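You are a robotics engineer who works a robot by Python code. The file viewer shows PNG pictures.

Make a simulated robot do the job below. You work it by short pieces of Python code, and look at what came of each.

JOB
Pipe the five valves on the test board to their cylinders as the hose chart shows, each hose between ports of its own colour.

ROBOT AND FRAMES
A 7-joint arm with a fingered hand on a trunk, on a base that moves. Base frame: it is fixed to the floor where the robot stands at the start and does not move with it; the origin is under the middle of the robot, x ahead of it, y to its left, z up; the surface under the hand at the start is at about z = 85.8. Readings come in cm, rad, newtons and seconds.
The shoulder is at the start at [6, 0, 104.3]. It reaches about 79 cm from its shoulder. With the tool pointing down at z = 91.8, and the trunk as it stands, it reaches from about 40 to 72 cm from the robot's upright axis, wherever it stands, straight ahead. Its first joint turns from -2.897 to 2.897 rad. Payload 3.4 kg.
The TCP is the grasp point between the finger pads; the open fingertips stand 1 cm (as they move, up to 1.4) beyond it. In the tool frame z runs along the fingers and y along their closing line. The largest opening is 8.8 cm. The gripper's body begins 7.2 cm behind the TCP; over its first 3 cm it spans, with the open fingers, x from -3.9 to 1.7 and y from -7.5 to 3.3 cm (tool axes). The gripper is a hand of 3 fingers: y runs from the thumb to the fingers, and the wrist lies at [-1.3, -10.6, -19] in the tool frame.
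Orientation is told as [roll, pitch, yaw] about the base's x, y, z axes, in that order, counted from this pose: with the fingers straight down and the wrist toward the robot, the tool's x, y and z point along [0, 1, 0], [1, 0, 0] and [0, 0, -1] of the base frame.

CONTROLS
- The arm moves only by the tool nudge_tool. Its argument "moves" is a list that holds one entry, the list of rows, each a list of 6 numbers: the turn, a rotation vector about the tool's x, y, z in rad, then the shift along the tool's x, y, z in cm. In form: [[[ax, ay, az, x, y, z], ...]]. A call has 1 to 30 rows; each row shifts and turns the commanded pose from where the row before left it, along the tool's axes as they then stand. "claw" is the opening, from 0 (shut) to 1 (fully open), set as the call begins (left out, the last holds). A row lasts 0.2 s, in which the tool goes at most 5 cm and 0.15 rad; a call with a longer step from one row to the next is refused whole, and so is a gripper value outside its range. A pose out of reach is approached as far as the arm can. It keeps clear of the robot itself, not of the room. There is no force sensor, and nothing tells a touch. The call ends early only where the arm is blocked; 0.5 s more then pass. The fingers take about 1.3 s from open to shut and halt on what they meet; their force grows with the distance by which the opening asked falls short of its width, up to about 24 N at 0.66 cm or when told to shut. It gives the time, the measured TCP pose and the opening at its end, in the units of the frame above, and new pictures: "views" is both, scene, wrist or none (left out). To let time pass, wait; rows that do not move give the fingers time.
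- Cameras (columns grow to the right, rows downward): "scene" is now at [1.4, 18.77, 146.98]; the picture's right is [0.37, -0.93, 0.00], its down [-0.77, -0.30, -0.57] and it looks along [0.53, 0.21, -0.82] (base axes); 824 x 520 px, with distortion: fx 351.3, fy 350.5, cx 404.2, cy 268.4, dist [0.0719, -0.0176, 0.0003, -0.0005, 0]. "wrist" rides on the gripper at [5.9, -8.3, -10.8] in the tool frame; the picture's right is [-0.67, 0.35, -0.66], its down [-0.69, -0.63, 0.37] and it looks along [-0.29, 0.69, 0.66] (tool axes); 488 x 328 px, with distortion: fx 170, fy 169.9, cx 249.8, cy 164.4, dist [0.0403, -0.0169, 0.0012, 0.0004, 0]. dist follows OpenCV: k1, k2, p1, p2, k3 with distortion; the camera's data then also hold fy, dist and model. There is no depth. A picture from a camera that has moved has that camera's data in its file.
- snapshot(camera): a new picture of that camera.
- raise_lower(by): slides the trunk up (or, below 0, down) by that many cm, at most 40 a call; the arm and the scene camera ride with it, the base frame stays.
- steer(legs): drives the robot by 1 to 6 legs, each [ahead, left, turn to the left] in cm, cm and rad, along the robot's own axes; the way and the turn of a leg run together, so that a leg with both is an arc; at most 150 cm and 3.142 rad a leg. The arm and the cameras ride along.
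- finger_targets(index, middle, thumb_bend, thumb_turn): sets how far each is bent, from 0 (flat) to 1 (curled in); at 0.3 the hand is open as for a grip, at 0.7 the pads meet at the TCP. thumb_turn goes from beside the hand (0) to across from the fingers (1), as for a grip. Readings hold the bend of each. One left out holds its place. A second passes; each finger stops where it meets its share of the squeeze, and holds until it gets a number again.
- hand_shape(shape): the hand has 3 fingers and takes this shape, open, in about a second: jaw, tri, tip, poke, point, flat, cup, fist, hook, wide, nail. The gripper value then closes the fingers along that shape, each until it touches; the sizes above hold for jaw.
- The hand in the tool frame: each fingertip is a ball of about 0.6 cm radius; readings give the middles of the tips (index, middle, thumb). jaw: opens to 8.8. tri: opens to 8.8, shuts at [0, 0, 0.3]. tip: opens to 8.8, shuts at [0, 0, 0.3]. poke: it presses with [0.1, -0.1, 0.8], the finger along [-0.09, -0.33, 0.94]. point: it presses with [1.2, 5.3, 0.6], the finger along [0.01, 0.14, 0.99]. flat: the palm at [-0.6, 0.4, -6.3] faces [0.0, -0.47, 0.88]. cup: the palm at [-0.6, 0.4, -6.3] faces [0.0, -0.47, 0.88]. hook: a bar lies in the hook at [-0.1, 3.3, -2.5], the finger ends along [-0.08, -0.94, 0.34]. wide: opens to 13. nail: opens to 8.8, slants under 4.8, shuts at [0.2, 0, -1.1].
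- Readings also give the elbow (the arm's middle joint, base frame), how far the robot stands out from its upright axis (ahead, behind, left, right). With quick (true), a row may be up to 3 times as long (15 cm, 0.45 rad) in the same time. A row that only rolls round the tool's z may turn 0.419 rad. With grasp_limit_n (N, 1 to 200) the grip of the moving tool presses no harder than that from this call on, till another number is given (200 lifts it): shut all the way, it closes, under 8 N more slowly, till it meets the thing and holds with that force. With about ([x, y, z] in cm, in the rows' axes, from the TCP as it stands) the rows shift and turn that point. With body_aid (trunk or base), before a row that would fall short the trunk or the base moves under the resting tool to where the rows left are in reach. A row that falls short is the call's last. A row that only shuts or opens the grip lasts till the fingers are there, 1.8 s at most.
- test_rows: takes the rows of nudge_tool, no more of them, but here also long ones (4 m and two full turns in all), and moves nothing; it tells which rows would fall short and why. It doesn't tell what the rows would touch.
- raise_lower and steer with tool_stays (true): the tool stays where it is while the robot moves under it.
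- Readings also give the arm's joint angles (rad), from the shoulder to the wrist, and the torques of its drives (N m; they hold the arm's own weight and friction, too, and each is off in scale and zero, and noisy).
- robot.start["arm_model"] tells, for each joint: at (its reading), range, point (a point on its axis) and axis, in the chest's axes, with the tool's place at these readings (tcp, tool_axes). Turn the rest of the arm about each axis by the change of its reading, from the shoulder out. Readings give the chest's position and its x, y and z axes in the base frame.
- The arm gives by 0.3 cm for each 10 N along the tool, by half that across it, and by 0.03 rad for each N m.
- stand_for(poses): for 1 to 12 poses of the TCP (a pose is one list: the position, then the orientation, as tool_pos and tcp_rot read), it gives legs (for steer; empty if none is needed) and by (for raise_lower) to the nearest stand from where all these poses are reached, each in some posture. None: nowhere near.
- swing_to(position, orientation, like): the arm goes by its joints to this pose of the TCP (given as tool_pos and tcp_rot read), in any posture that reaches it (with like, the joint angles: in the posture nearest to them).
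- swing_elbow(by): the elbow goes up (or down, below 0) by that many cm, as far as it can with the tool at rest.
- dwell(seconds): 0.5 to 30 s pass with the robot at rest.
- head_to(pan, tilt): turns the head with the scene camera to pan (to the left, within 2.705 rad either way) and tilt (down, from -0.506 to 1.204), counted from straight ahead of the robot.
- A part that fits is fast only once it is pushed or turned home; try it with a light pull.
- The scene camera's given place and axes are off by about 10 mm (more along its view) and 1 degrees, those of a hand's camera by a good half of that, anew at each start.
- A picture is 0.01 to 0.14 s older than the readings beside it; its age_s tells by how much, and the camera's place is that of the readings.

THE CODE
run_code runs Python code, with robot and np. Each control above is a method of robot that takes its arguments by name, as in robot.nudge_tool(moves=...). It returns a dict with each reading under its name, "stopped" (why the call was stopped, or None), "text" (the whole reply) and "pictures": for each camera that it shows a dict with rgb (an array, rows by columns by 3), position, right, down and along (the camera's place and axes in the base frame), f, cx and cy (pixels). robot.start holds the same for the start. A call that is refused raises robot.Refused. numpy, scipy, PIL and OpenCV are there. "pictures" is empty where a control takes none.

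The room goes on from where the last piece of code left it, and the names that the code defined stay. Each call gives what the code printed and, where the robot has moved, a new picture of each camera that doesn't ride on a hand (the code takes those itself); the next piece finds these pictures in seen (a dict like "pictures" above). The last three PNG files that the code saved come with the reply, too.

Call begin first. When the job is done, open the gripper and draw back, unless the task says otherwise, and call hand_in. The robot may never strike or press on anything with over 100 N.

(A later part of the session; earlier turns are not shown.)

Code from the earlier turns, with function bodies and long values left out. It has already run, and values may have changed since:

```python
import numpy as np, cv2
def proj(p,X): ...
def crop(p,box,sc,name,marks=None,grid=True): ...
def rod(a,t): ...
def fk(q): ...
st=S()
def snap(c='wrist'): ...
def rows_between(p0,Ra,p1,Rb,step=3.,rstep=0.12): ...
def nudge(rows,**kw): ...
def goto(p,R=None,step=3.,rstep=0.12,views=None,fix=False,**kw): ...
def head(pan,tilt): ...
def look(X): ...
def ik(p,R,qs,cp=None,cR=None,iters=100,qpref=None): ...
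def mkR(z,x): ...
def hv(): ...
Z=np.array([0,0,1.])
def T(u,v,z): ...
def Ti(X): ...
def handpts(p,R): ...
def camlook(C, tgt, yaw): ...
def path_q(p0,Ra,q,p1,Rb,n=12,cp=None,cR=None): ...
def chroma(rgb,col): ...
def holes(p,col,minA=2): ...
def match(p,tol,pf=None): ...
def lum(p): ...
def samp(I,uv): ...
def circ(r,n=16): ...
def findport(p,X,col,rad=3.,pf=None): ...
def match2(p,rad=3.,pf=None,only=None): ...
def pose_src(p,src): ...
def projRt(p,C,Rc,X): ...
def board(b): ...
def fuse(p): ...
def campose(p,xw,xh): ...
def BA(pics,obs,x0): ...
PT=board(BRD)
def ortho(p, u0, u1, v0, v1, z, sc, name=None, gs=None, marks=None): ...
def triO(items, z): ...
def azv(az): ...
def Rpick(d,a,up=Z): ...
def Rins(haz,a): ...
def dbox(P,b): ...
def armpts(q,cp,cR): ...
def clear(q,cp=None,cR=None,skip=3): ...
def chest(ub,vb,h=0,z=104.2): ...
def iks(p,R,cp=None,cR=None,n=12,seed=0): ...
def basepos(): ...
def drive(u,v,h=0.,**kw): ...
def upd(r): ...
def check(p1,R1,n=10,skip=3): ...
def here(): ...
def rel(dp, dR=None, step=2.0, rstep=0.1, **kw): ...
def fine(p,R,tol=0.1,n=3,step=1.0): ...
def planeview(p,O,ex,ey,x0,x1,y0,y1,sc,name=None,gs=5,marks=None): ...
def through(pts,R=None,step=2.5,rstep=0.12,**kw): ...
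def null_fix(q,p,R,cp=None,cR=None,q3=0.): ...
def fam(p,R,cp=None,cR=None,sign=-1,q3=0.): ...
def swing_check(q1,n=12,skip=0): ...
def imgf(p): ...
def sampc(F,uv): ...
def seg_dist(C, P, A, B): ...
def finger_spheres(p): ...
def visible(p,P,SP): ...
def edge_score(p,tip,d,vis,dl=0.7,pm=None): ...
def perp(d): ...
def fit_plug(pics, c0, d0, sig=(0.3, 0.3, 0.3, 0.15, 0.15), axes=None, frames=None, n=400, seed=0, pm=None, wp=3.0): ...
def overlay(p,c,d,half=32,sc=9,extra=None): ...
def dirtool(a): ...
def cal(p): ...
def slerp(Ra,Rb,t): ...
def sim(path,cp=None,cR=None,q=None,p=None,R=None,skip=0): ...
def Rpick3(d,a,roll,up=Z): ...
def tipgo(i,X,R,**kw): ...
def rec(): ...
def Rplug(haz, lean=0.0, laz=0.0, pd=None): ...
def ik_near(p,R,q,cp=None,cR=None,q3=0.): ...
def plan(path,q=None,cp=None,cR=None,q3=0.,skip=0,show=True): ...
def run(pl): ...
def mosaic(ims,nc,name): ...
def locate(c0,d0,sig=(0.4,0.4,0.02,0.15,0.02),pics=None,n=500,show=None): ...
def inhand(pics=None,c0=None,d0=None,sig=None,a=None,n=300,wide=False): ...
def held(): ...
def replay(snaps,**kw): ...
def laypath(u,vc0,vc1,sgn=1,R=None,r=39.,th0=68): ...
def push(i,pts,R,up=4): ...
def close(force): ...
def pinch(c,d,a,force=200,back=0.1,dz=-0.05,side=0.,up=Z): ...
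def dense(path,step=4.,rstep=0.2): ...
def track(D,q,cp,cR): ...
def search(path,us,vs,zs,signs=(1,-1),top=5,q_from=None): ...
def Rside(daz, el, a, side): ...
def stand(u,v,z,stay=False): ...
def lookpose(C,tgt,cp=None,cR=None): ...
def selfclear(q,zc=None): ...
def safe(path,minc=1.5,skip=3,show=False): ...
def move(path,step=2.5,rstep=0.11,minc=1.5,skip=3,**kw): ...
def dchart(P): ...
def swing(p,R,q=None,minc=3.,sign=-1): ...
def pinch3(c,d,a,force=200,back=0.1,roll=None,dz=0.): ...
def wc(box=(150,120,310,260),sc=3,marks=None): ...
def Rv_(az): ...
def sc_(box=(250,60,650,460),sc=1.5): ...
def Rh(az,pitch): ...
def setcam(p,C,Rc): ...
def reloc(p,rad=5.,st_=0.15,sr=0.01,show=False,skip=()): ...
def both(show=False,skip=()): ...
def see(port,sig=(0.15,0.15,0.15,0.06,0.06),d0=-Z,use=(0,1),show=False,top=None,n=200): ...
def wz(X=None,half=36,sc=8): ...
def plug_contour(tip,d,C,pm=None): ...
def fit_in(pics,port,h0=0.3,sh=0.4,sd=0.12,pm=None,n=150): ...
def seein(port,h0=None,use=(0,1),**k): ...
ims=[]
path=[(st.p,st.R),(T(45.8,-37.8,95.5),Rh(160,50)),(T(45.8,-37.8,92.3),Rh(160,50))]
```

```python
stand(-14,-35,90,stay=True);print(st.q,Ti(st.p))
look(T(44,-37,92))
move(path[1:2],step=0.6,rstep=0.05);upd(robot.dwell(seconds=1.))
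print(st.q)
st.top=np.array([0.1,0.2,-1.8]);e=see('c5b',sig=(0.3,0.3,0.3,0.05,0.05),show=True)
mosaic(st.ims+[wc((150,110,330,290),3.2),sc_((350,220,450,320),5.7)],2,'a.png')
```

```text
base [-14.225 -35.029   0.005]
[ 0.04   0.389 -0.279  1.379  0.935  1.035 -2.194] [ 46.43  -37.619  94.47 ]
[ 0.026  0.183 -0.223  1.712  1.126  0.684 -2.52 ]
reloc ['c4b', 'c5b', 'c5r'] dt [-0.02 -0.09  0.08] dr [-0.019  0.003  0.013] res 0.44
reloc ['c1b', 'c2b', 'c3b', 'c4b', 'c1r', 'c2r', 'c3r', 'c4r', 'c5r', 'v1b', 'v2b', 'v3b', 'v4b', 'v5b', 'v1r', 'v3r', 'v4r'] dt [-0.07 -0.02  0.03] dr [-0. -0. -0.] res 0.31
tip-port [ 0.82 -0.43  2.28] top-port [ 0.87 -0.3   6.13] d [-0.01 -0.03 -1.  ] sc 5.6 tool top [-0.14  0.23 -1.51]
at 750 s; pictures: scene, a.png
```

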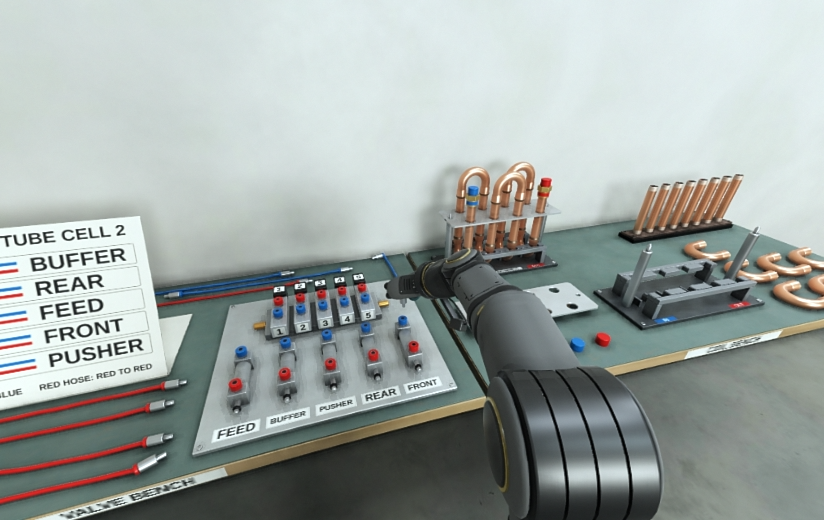

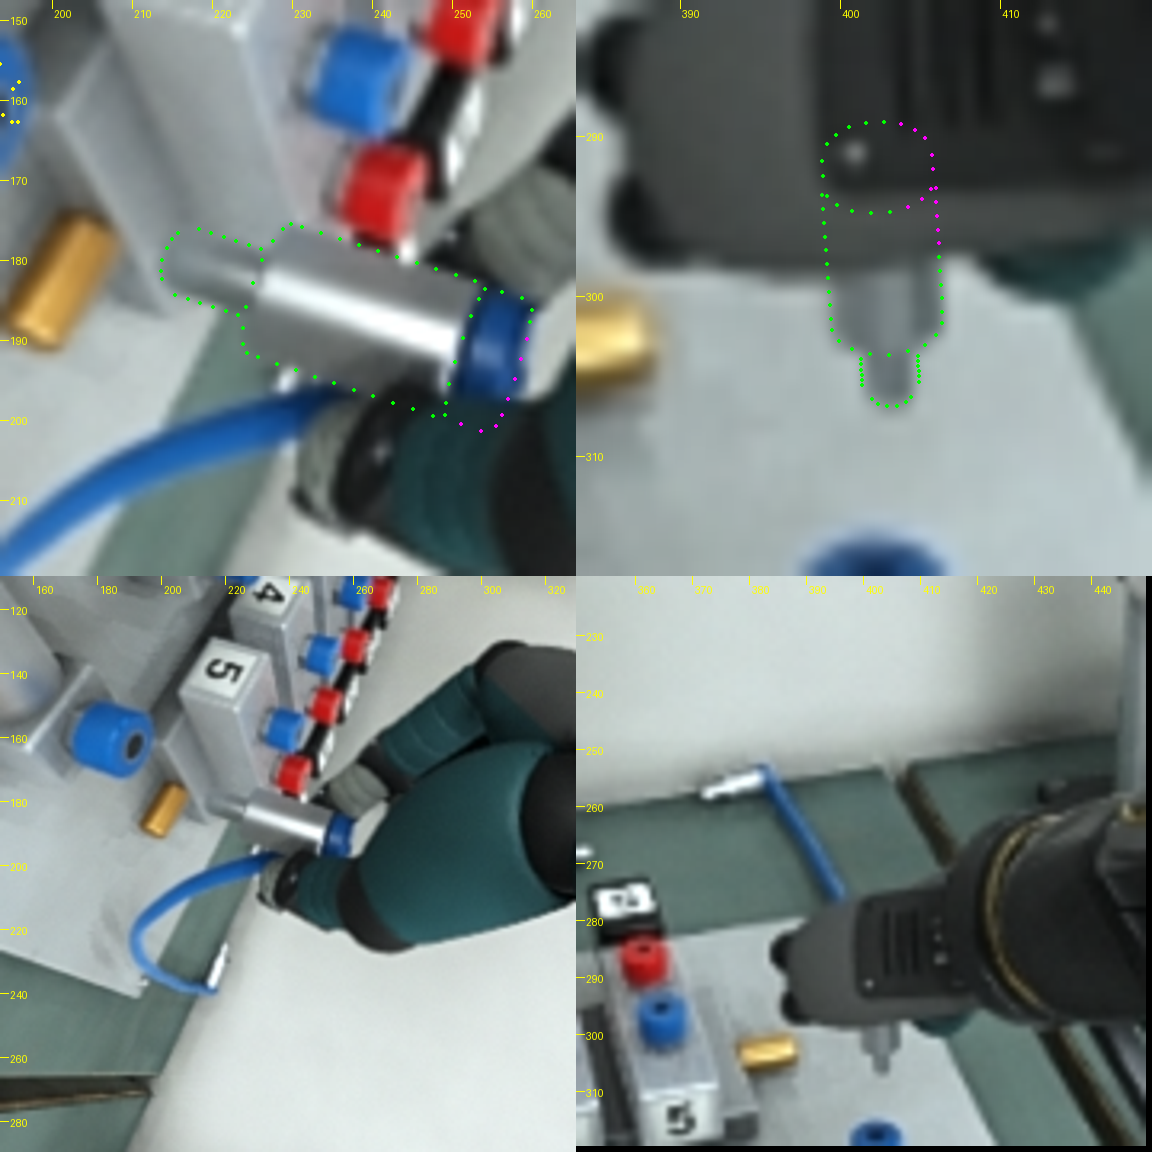

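```python
print(st.r['bend'],st.r['fingertips'])
ims=[]
for b in (0.92,0.88):
    upd(robot.finger_targets(middle=b));print(st.r['bend'],st.r['fingertips'],st.r['shape']);ims.append(wc((200,140,310,240),6))
mosaic(ims,2,'a.png')
```

```text
[0.66, 0.99, 0.7, 1.0] [[0.11, 0.96, 0.4], [-0.7, -0.18, -4.75], [0.04, -0.62, 0.24]]
[0.66, 0.95, 0.7, 1.0] [[0.11, 0.96, 0.4], [-0.82, -0.8, -4.23], [0.04, -0.62, 0.24]] fingers
[0.66, 0.9, 0.7, 1.0] [[0.13, 0.81, 0.39], [-0.79, -1.08, -3.36], [0.04, -0.62, 0.24]] fingers
at 753 s; pictures: scene, a.png
```

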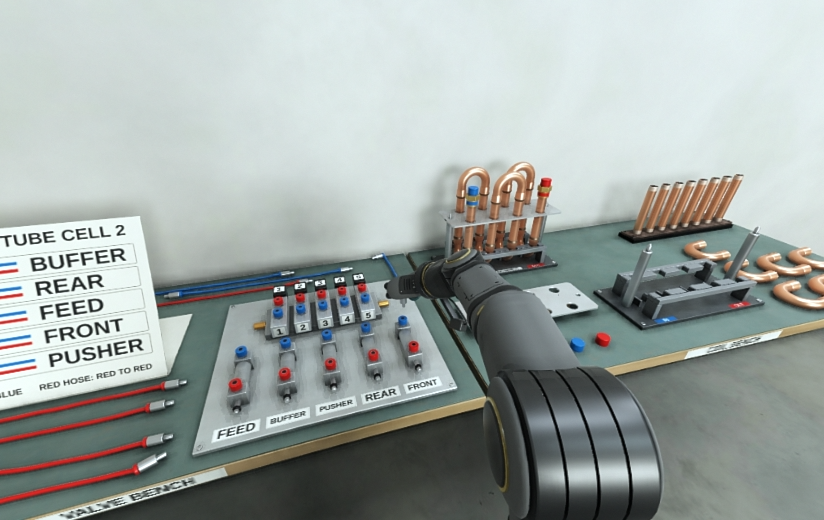

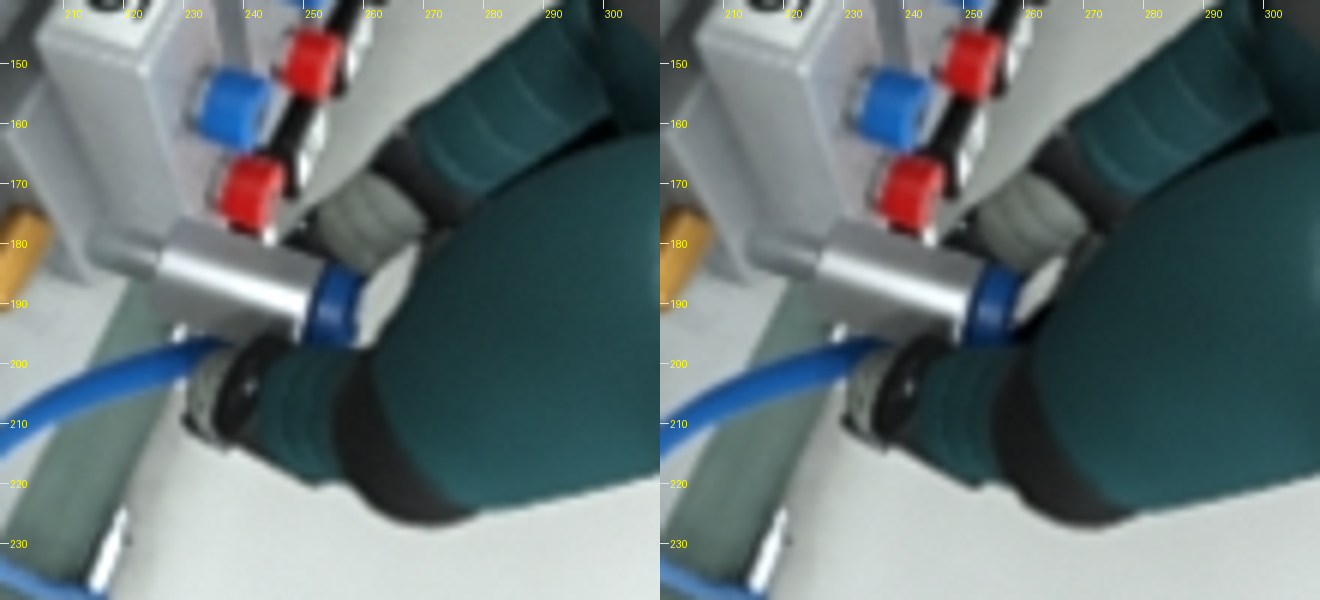

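```python
ims=[]
upd(robot.finger_targets(middle=0.86));print(st.r['bend'],st.r['fingertips']);ims.append(wc((200,140,310,240),5.5))
e=see('c5b',sig=(0.15,0.15,0.15,0.05,0.05))
rel(-e+Z*1.0,step=0.6);upd(robot.dwell(seconds=0.8));e=see('c5b');ims+=st.ims
rel(-e+Z*0.35,step=0.4);upd(robot.dwell(seconds=0.8));e=see('c5b');ims+=st.ims
mosaic(ims,3,'a.png')
```

```text
[0.66, 0.9, 0.7, 1.0] [[0.13, 0.81, 0.39], [-0.8, -1.01, -3.33], [0.04, -0.62, 0.24]]
tip-port [ 0.9  -0.45  2.25] top-port [ 0.91 -0.37  6.1 ] d [-0.   -0.02 -1.  ] sc 5.6 tool top [-0.15  0.17 -1.44]
tip-port [-0.12 -0.11  1.15] top-port [-0.1   0.07  4.99] d [-0.   -0.04 -1.  ] sc 5.6 tool top [-0.08  0.19 -1.51]
tip-port [ 0.1  -0.07  0.14] top-port [0.16 0.1  3.98] d [-0.02 -0.04 -1.  ] sc 5.6 tool top [-0.13  0.15 -1.32]
at 758 s; pictures: scene, a.png
```

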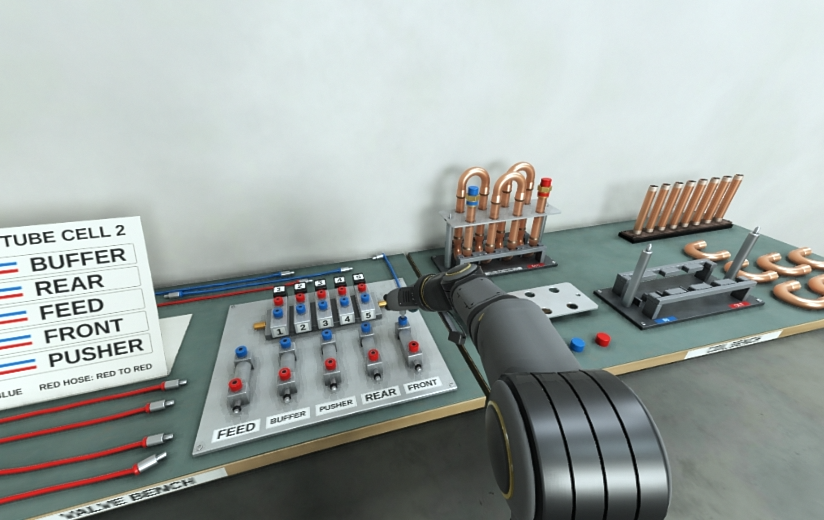

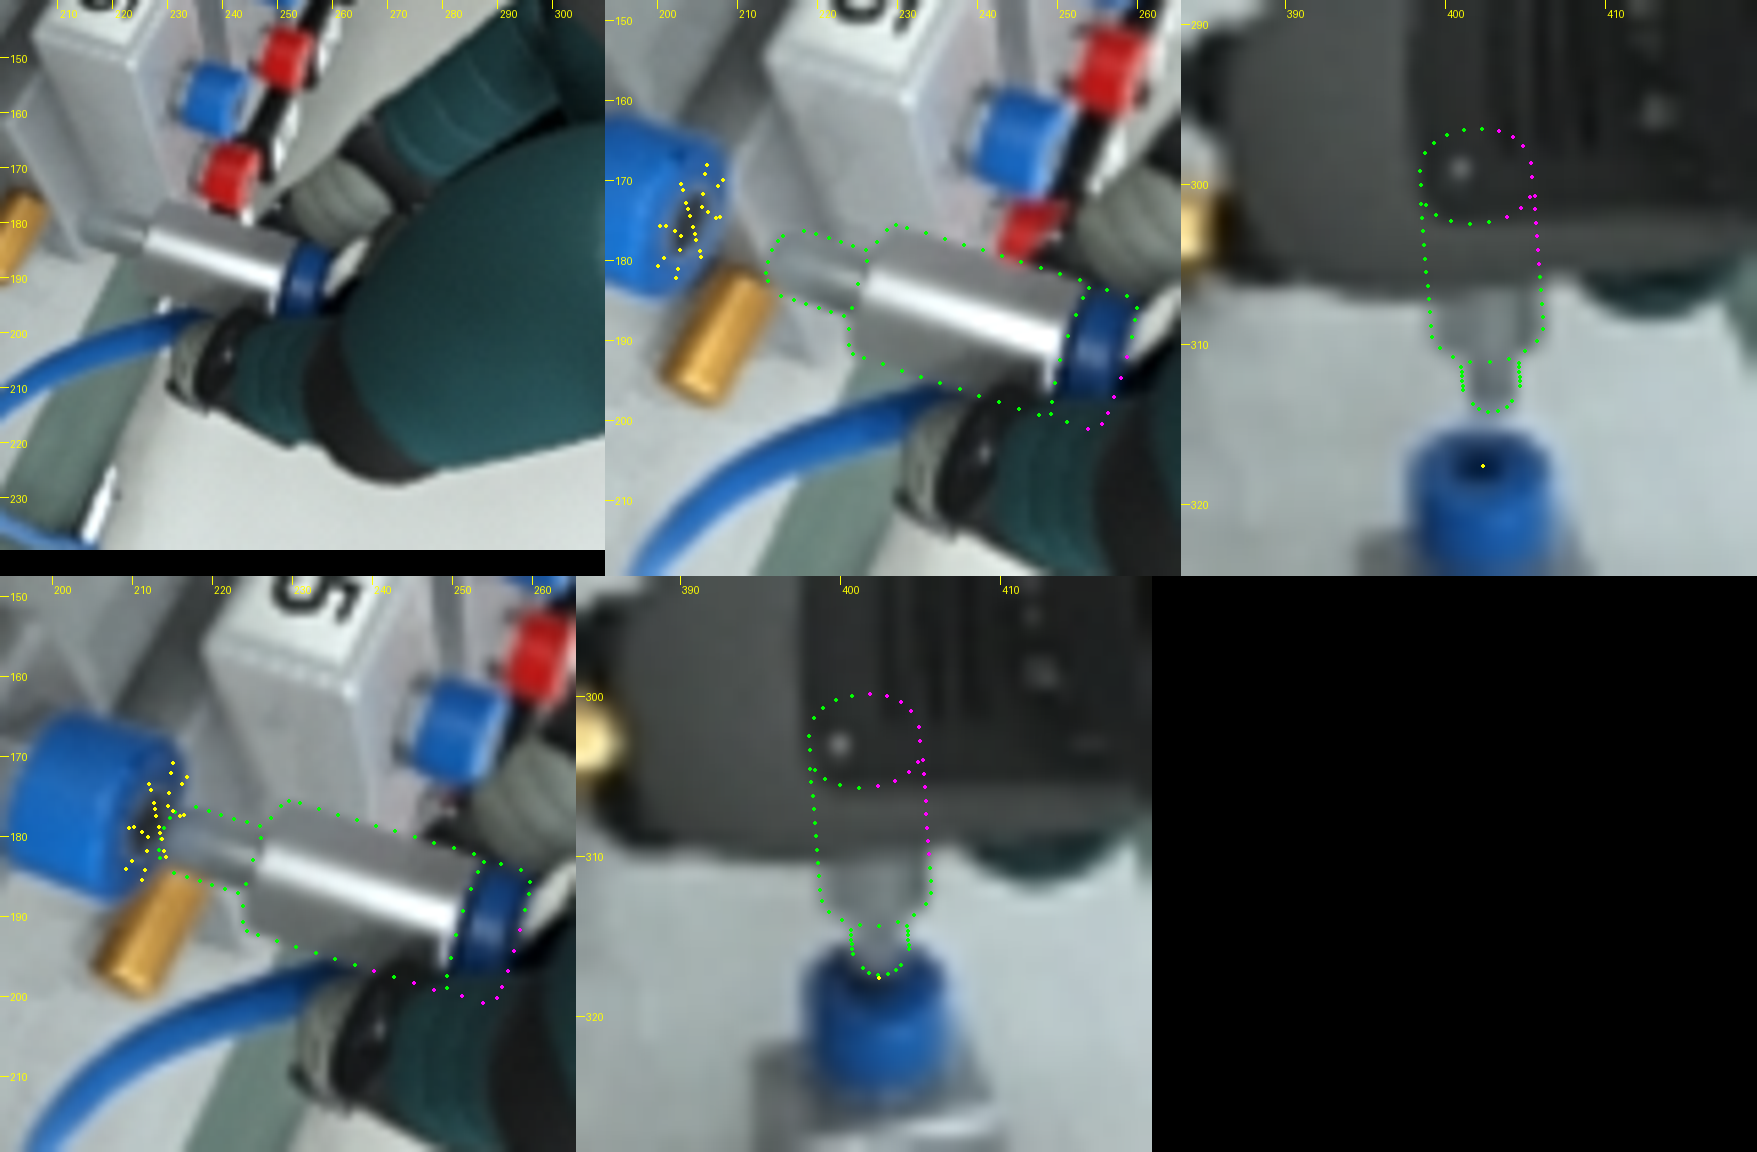

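```python
ims=[]
def rep(): 
    ims.append(wc((185,150,275,220),7));print(Ti(st.fp).round(2),st.r['bend'],st.r['fingertips'])
rel(T(-0.1,0.03,-0.4),step=0.2);rep()
for b in (0.83,0.80):
    upd(robot.finger_targets(middle=b));rep()
mosaic(ims,3,'a.png')
```

```text
[ 44.84 -37.39  93.05] [0.66, 0.9, 0.7, 1.0] [[0.13, 0.81, 0.39], [-0.78, -1.11, -3.22], [0.04, -0.62, 0.24]]
[ 44.84 -37.41  93.04] [0.66, 0.89, 0.7, 1.0] [[0.13, 0.81, 0.39], [-0.78, -1.11, -3.22], [0.04, -0.62, 0.24]]
[ 44.84 -37.41  93.03] [0.66, 0.88, 0.7, 1.0] [[0.13, 0.81, 0.39], [-0.79, -0.93, -2.99], [0.04, -0.62, 0.24]]
at 761 s; pictures: scene, a.png
```

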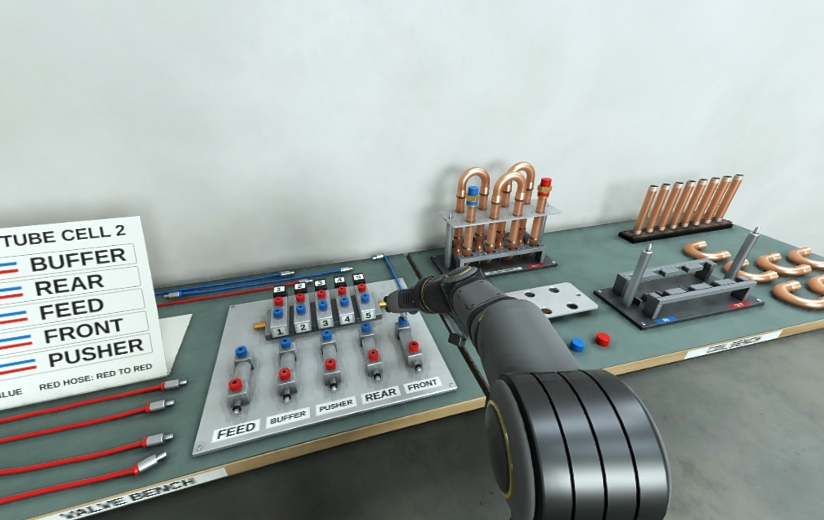

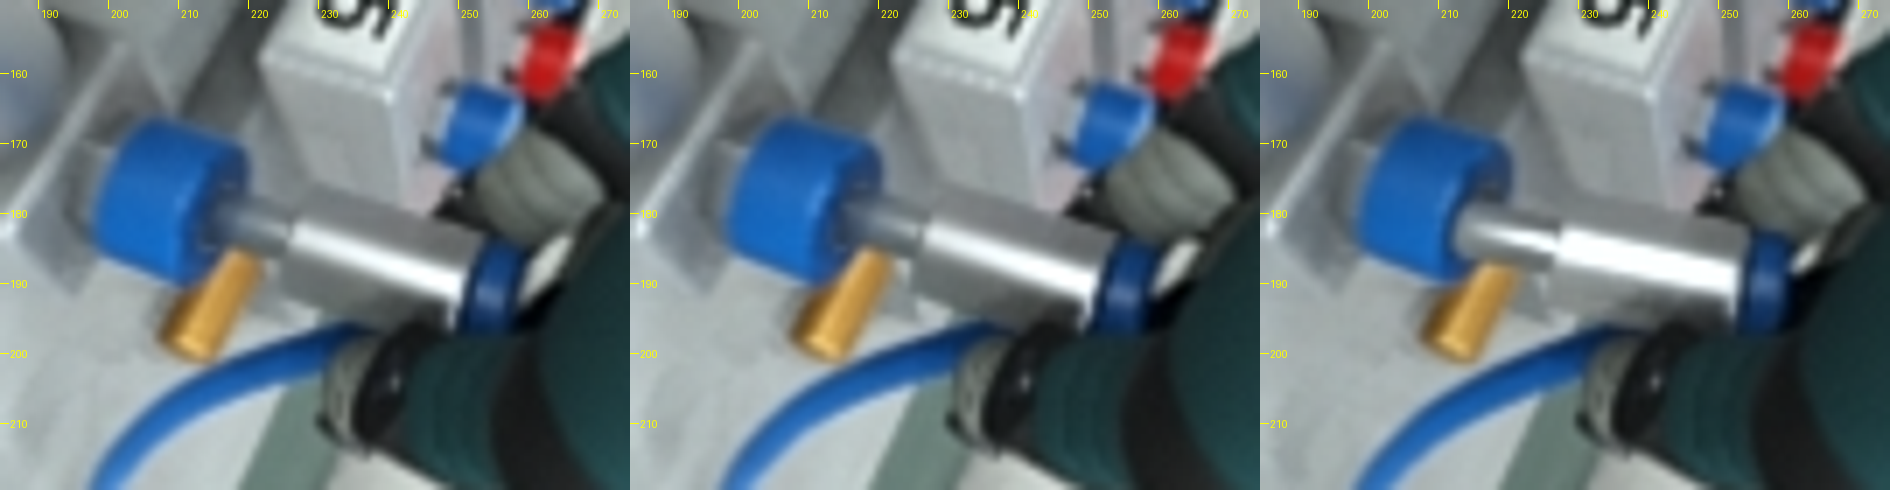

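```python
ims=[]
upd(robot.finger_targets(middle=1.0));rel(Z*0.9,step=0.4);upd(robot.dwell(seconds=1.));rep()
st.top=np.array([-0.12,0.18,-1.45]);e=see('c5b',sig=(0.15,0.15,0.15,0.05,0.05))
rel(-e+Z*0.3,step=0.4);upd(robot.dwell(seconds=0.8));e=see('c5b');rep()
rel(-e*[0.7,0.7,1]-Z*0.35,step=0.2);rep();seein('c5b',0.25,sh=0.15,sd=0.06)
mosaic(ims,3,'a.png')
```

```text
[ 44.87 -37.35  93.95] [0.66, 0.9, 0.7, 1.0] [[0.13, 0.81, 0.39], [-0.93, -1.02, -3.33], [0.04, -0.62, 0.24]]
tip-port [-0.38  0.1   0.82] top-port [-0.11  0.17  4.66] d [-0.07 -0.02 -1.  ] sc 5.7 tool top [-0.11  0.17 -1.5 ]
tip-port [ 0.13 -0.07  0.15] top-port [ 0.41 -0.01  3.99] d [-0.07 -0.02 -1.  ] sc 5.6 tool top [-0.11  0.09 -1.35]
[ 45.31 -37.42  93.37] [0.66, 0.9, 0.7, 1.0] [[0.13, 0.81, 0.39], [-0.93, -1.02, -3.33], [0.04, -0.62, 0.24]]
[ 45.19 -37.29  92.97] [0.66, 0.9, 0.7, 1.0] [[0.13, 0.81, 0.39], [-0.93, -1.02, -3.33], [0.04, -0.62, 0.24]]
depth 0.21 top off [ 0.27 -0.01] tool top [-0.18 -0.04 -1.37] tcp [ 45.19 -37.29  92.97] gap 1.43
at 767 s; pictures: scene, a.png
```

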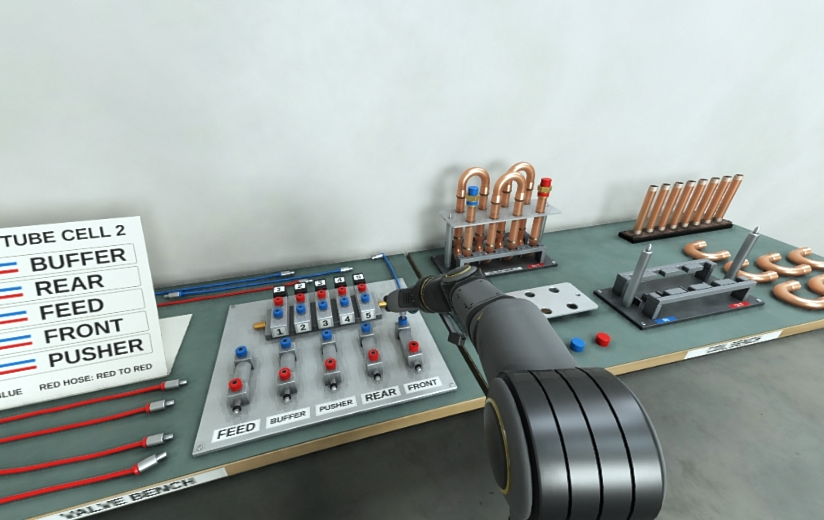

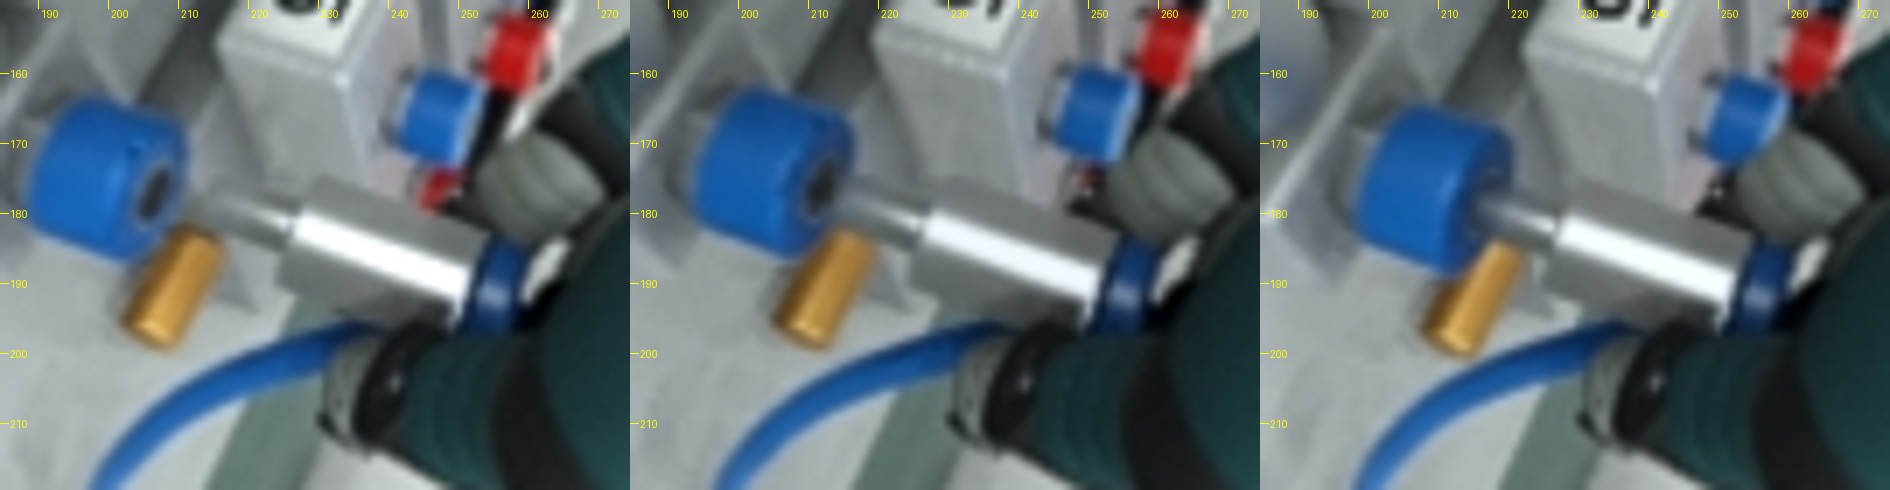

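```python
ims=[]
rel(T(-0.2,0,-0.15),step=0.15);rep()
for i in range(5):
    rel(T(-0.04,0,-0.25),step=0.15);rep();print(st.r['joint torques'])
mosaic(ims,3,'a.png')
```

```text
[ 44.96 -37.4   92.89] [0.66, 0.91, 0.7, 1.0] [[0.11, 0.99, 0.39], [-0.79, -1.01, -3.36], [0.0, -0.7, 0.16]]
[ 45.08 -37.38  92.66] [0.66, 0.93, 0.7, 1.0] [[0.11, 0.99, 0.39], [-0.84, -1.09, -3.68], [0.0, -0.6, 0.28]]
[-0.57, -5.59, -0.44, -3.77, -0.11, 0.08, -0.02]
[ 44.96 -37.41  92.69] [0.65, 0.93, 0.7, 1.0] [[0.11, 0.99, 0.39], [-0.88, -1.12, -3.74], [0.0, -0.6, 0.28]]
[-0.56, -4.42, -0.51, -1.66, -0.34, 0.08, -0.02]
[ 44.74 -37.47  92.61] [0.65, 0.94, 0.7, 1.0] [[0.11, 0.99, 0.39], [-0.96, -1.16, -3.94], [0.0, -0.6, 0.28]]
[-0.7, -1.77, -0.36, 0.28, -0.62, 0.21, 0.03]
[ 44.76 -37.44  92.61] [0.66, 0.94, 0.7, 1.0] [[0.11, 0.99, 0.39], [-0.96, -1.16, -3.94], [0.0, -0.6, 0.28]]
[-0.42, 1.1, -0.49, 2.49, -0.95, 0.36, 0.05]
[ 44.51 -37.44  92.49] [0.66, 0.94, 0.7, 1.0] [[0.11, 0.99, 0.39], [-0.86, -1.1, -4.01], [-0.06, -0.59, 0.28]]
[-0.43, 4.79, -0.49, 4.49, -1.25, 0.29, 0.1]
at 773 s; pictures: scene, a.png
```

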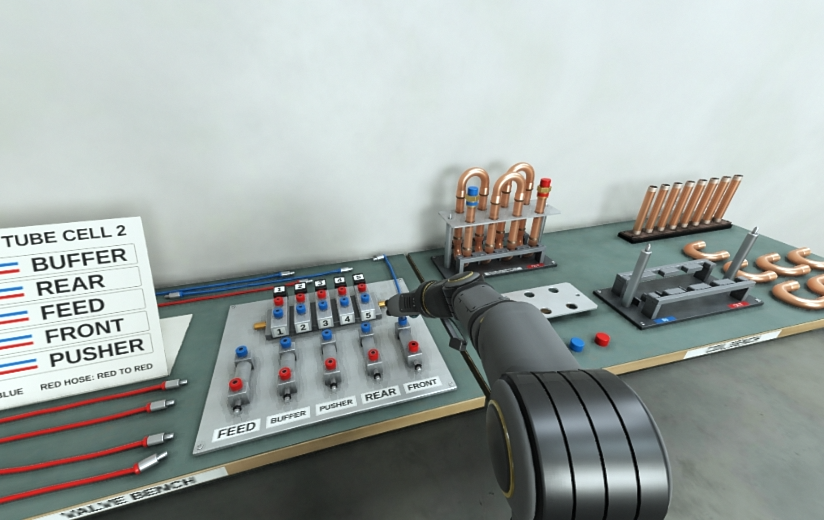

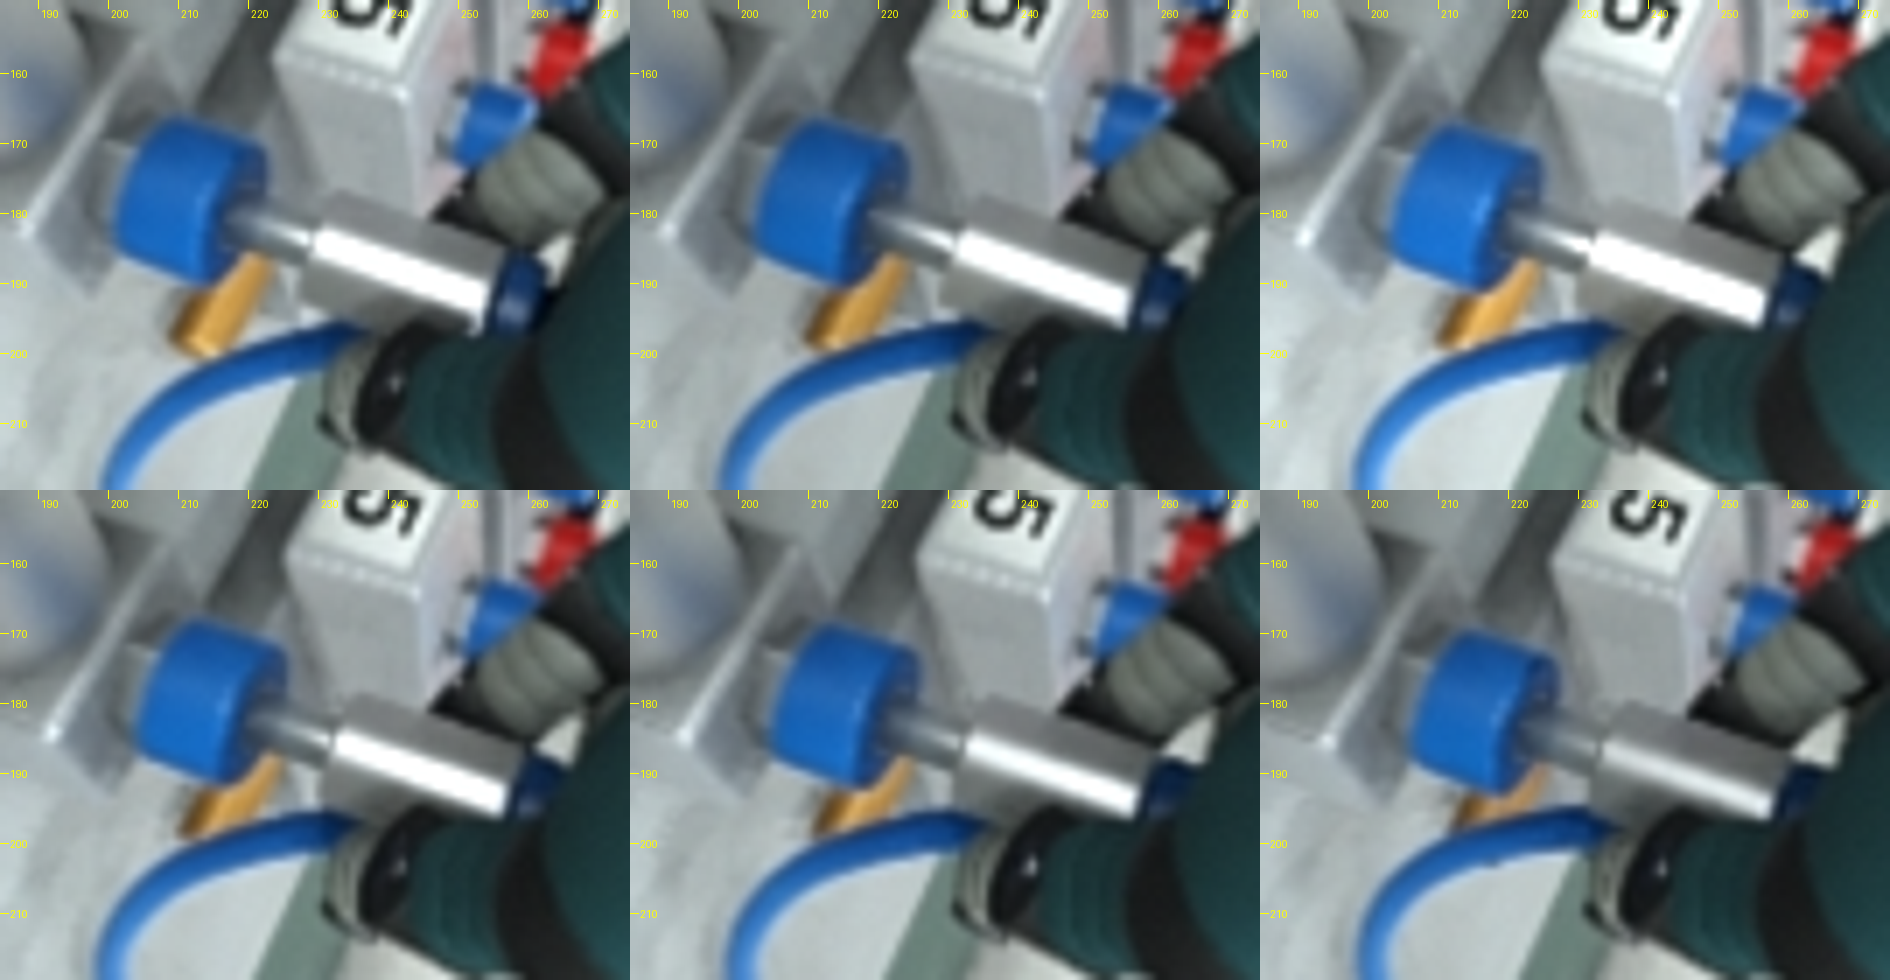

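```python
W,S=both(True,skip=('c5b',))
tip,d,h,sc=fit_in([W],'c5b',0.15,sh=0.15,sd=0.08);print(h,Ti(d),sc)
c,d2,sc=fit_plug([W,S],tip-2.3*d,d,(0.1,0.1,0.1,0.04,0.04));print(Ti(c+2.3*d2-PT['c5b']),Ti(d2))
mW=proj(W,PT['c5b']);mS=proj(S,PT['c5b'])
ims=[crop(W,(mW[0]-20,mW[1]-20,mW[0]+40,mW[1]+20),15,None,[mW]),crop(S,(mS[0]-15,mS[1]-15,mS[0]+15,mS[1]+10),24,None,[mS]),overlay(W,c,d2,30,12),overlay(S,c,d2,15,24)]
mosaic(ims,2,'a.png')
for i in range(4):
    rel(T(0.04,0,0.25),step=0.15);here();print(Ti(st.fp).round(2),st.r['joint torques'])
```

```text
reloc ['c5r'] dt [-0.01 -0.11 -0.17] dr [-0.005  0.002 -0.002] res 0.03
reloc ['c1b', 'c2b', 'c3b', 'c4b', 'c1r', 'c2r', 'c3r', 'c4r', 'v1b', 'v2b', 'v3b', 'v4b', 'v5b', 'v1r', 'v3r', 'v4r'] dt [-0.02 -0.04  0.04] dr [-0.001  0.     0.   ] res 0.32
0.07934201639507876 [ 0.051  0.059 -0.997] 108.15782497986064
[-0.228 -0.368 -0.132] [-0.023 -0.099 -0.995]
[ 44.65 -37.39  92.43] [-0.86, 0.51, -0.45, 1.82, -0.96, 0.12, 0.1]
[ 44.74 -37.41  92.52] [-0.99, -2.26, -0.31, -0.3, -0.61, 0.11, 0.05]
[ 44.81 -37.38  92.55] [-1.1, -5.18, -0.27, -3.84, -0.17, 0.13, 0.02]
[ 44.86 -37.47  92.59] [-0.78, -7.76, -0.47, -5.51, 0.06, 0.1, -0.02]
at 776 s; pictures: scene, a.png
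```

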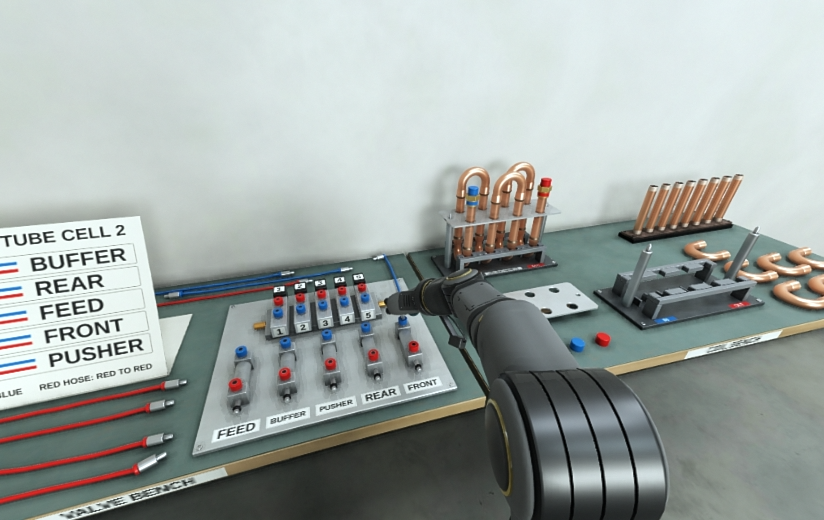

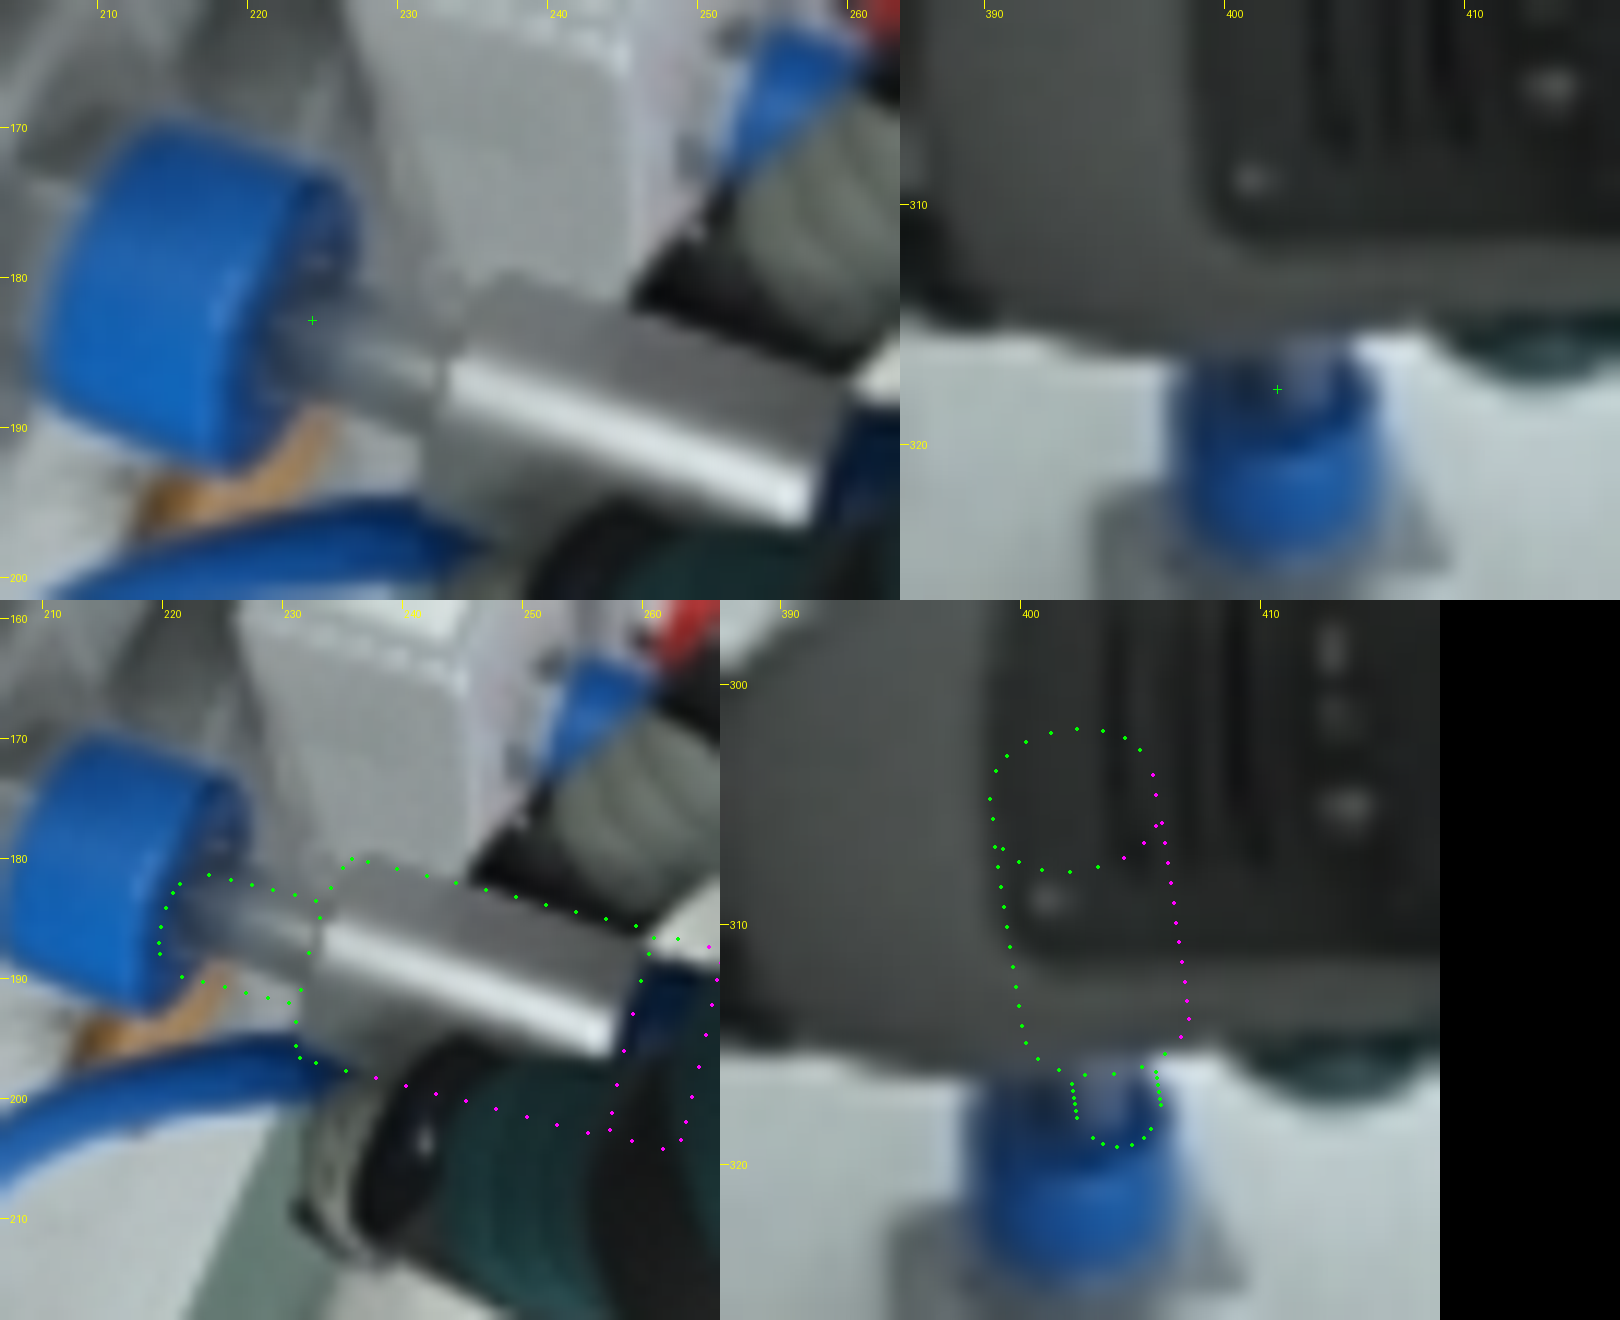

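```python
rel(Z*1.0,step=0.3);upd(robot.dwell(seconds=1.))
st.top=np.array([-0.4,0.1,-1.6]);e=see('c5b',sig=(0.2,0.2,0.2,0.1,0.1),show=True);print(st.r['fingertips'],st.r['joint torques'])
W,S=st.W,st.S;mW=proj(W,PT['c5b']);mS=proj(S,PT['c5b'])
mosaic(st.ims+[crop(W,(mW[0]-20,mW[1]-20,mW[0]+50,mW[1]+30),11,None,[mW]),crop(S,(mS[0]-15,mS[1]-15,mS[0]+15,mS[1]+10),22,None,[mS])],2,'a.png')
```

```text
reloc ['c5r'] dt [-0.01 -0.15 -0.16] dr [-0.006  0.002 -0.002] res 0.03
reloc ['c1b', 'c2b', 'c3b', 'c4b', 'c1r', 'c2r', 'c3r', 'c4r', 'v1b', 'v2b', 'v3b', 'v4b', 'v5b', 'v1r', 'v3r', 'v4r'] dt [-0.08 -0.02  0.05] dr [-0. -0. -0.] res 0.41
tip-port [-0.26 -0.04  0.61] top-port [ 0.31 -0.    4.42] d [-0.15 -0.01 -0.99] sc 5.8 tool top [-0.52  0.18 -1.29]
[[0.11, 0.99, 0.39], [-0.83, -1.11, -3.87], [-0.04, -0.55, 0.34]] [-0.93, -9.25, -0.32, -6.3, 0.28, -0.07, -0.06]
at 779 s; pictures: scene, a.png
```

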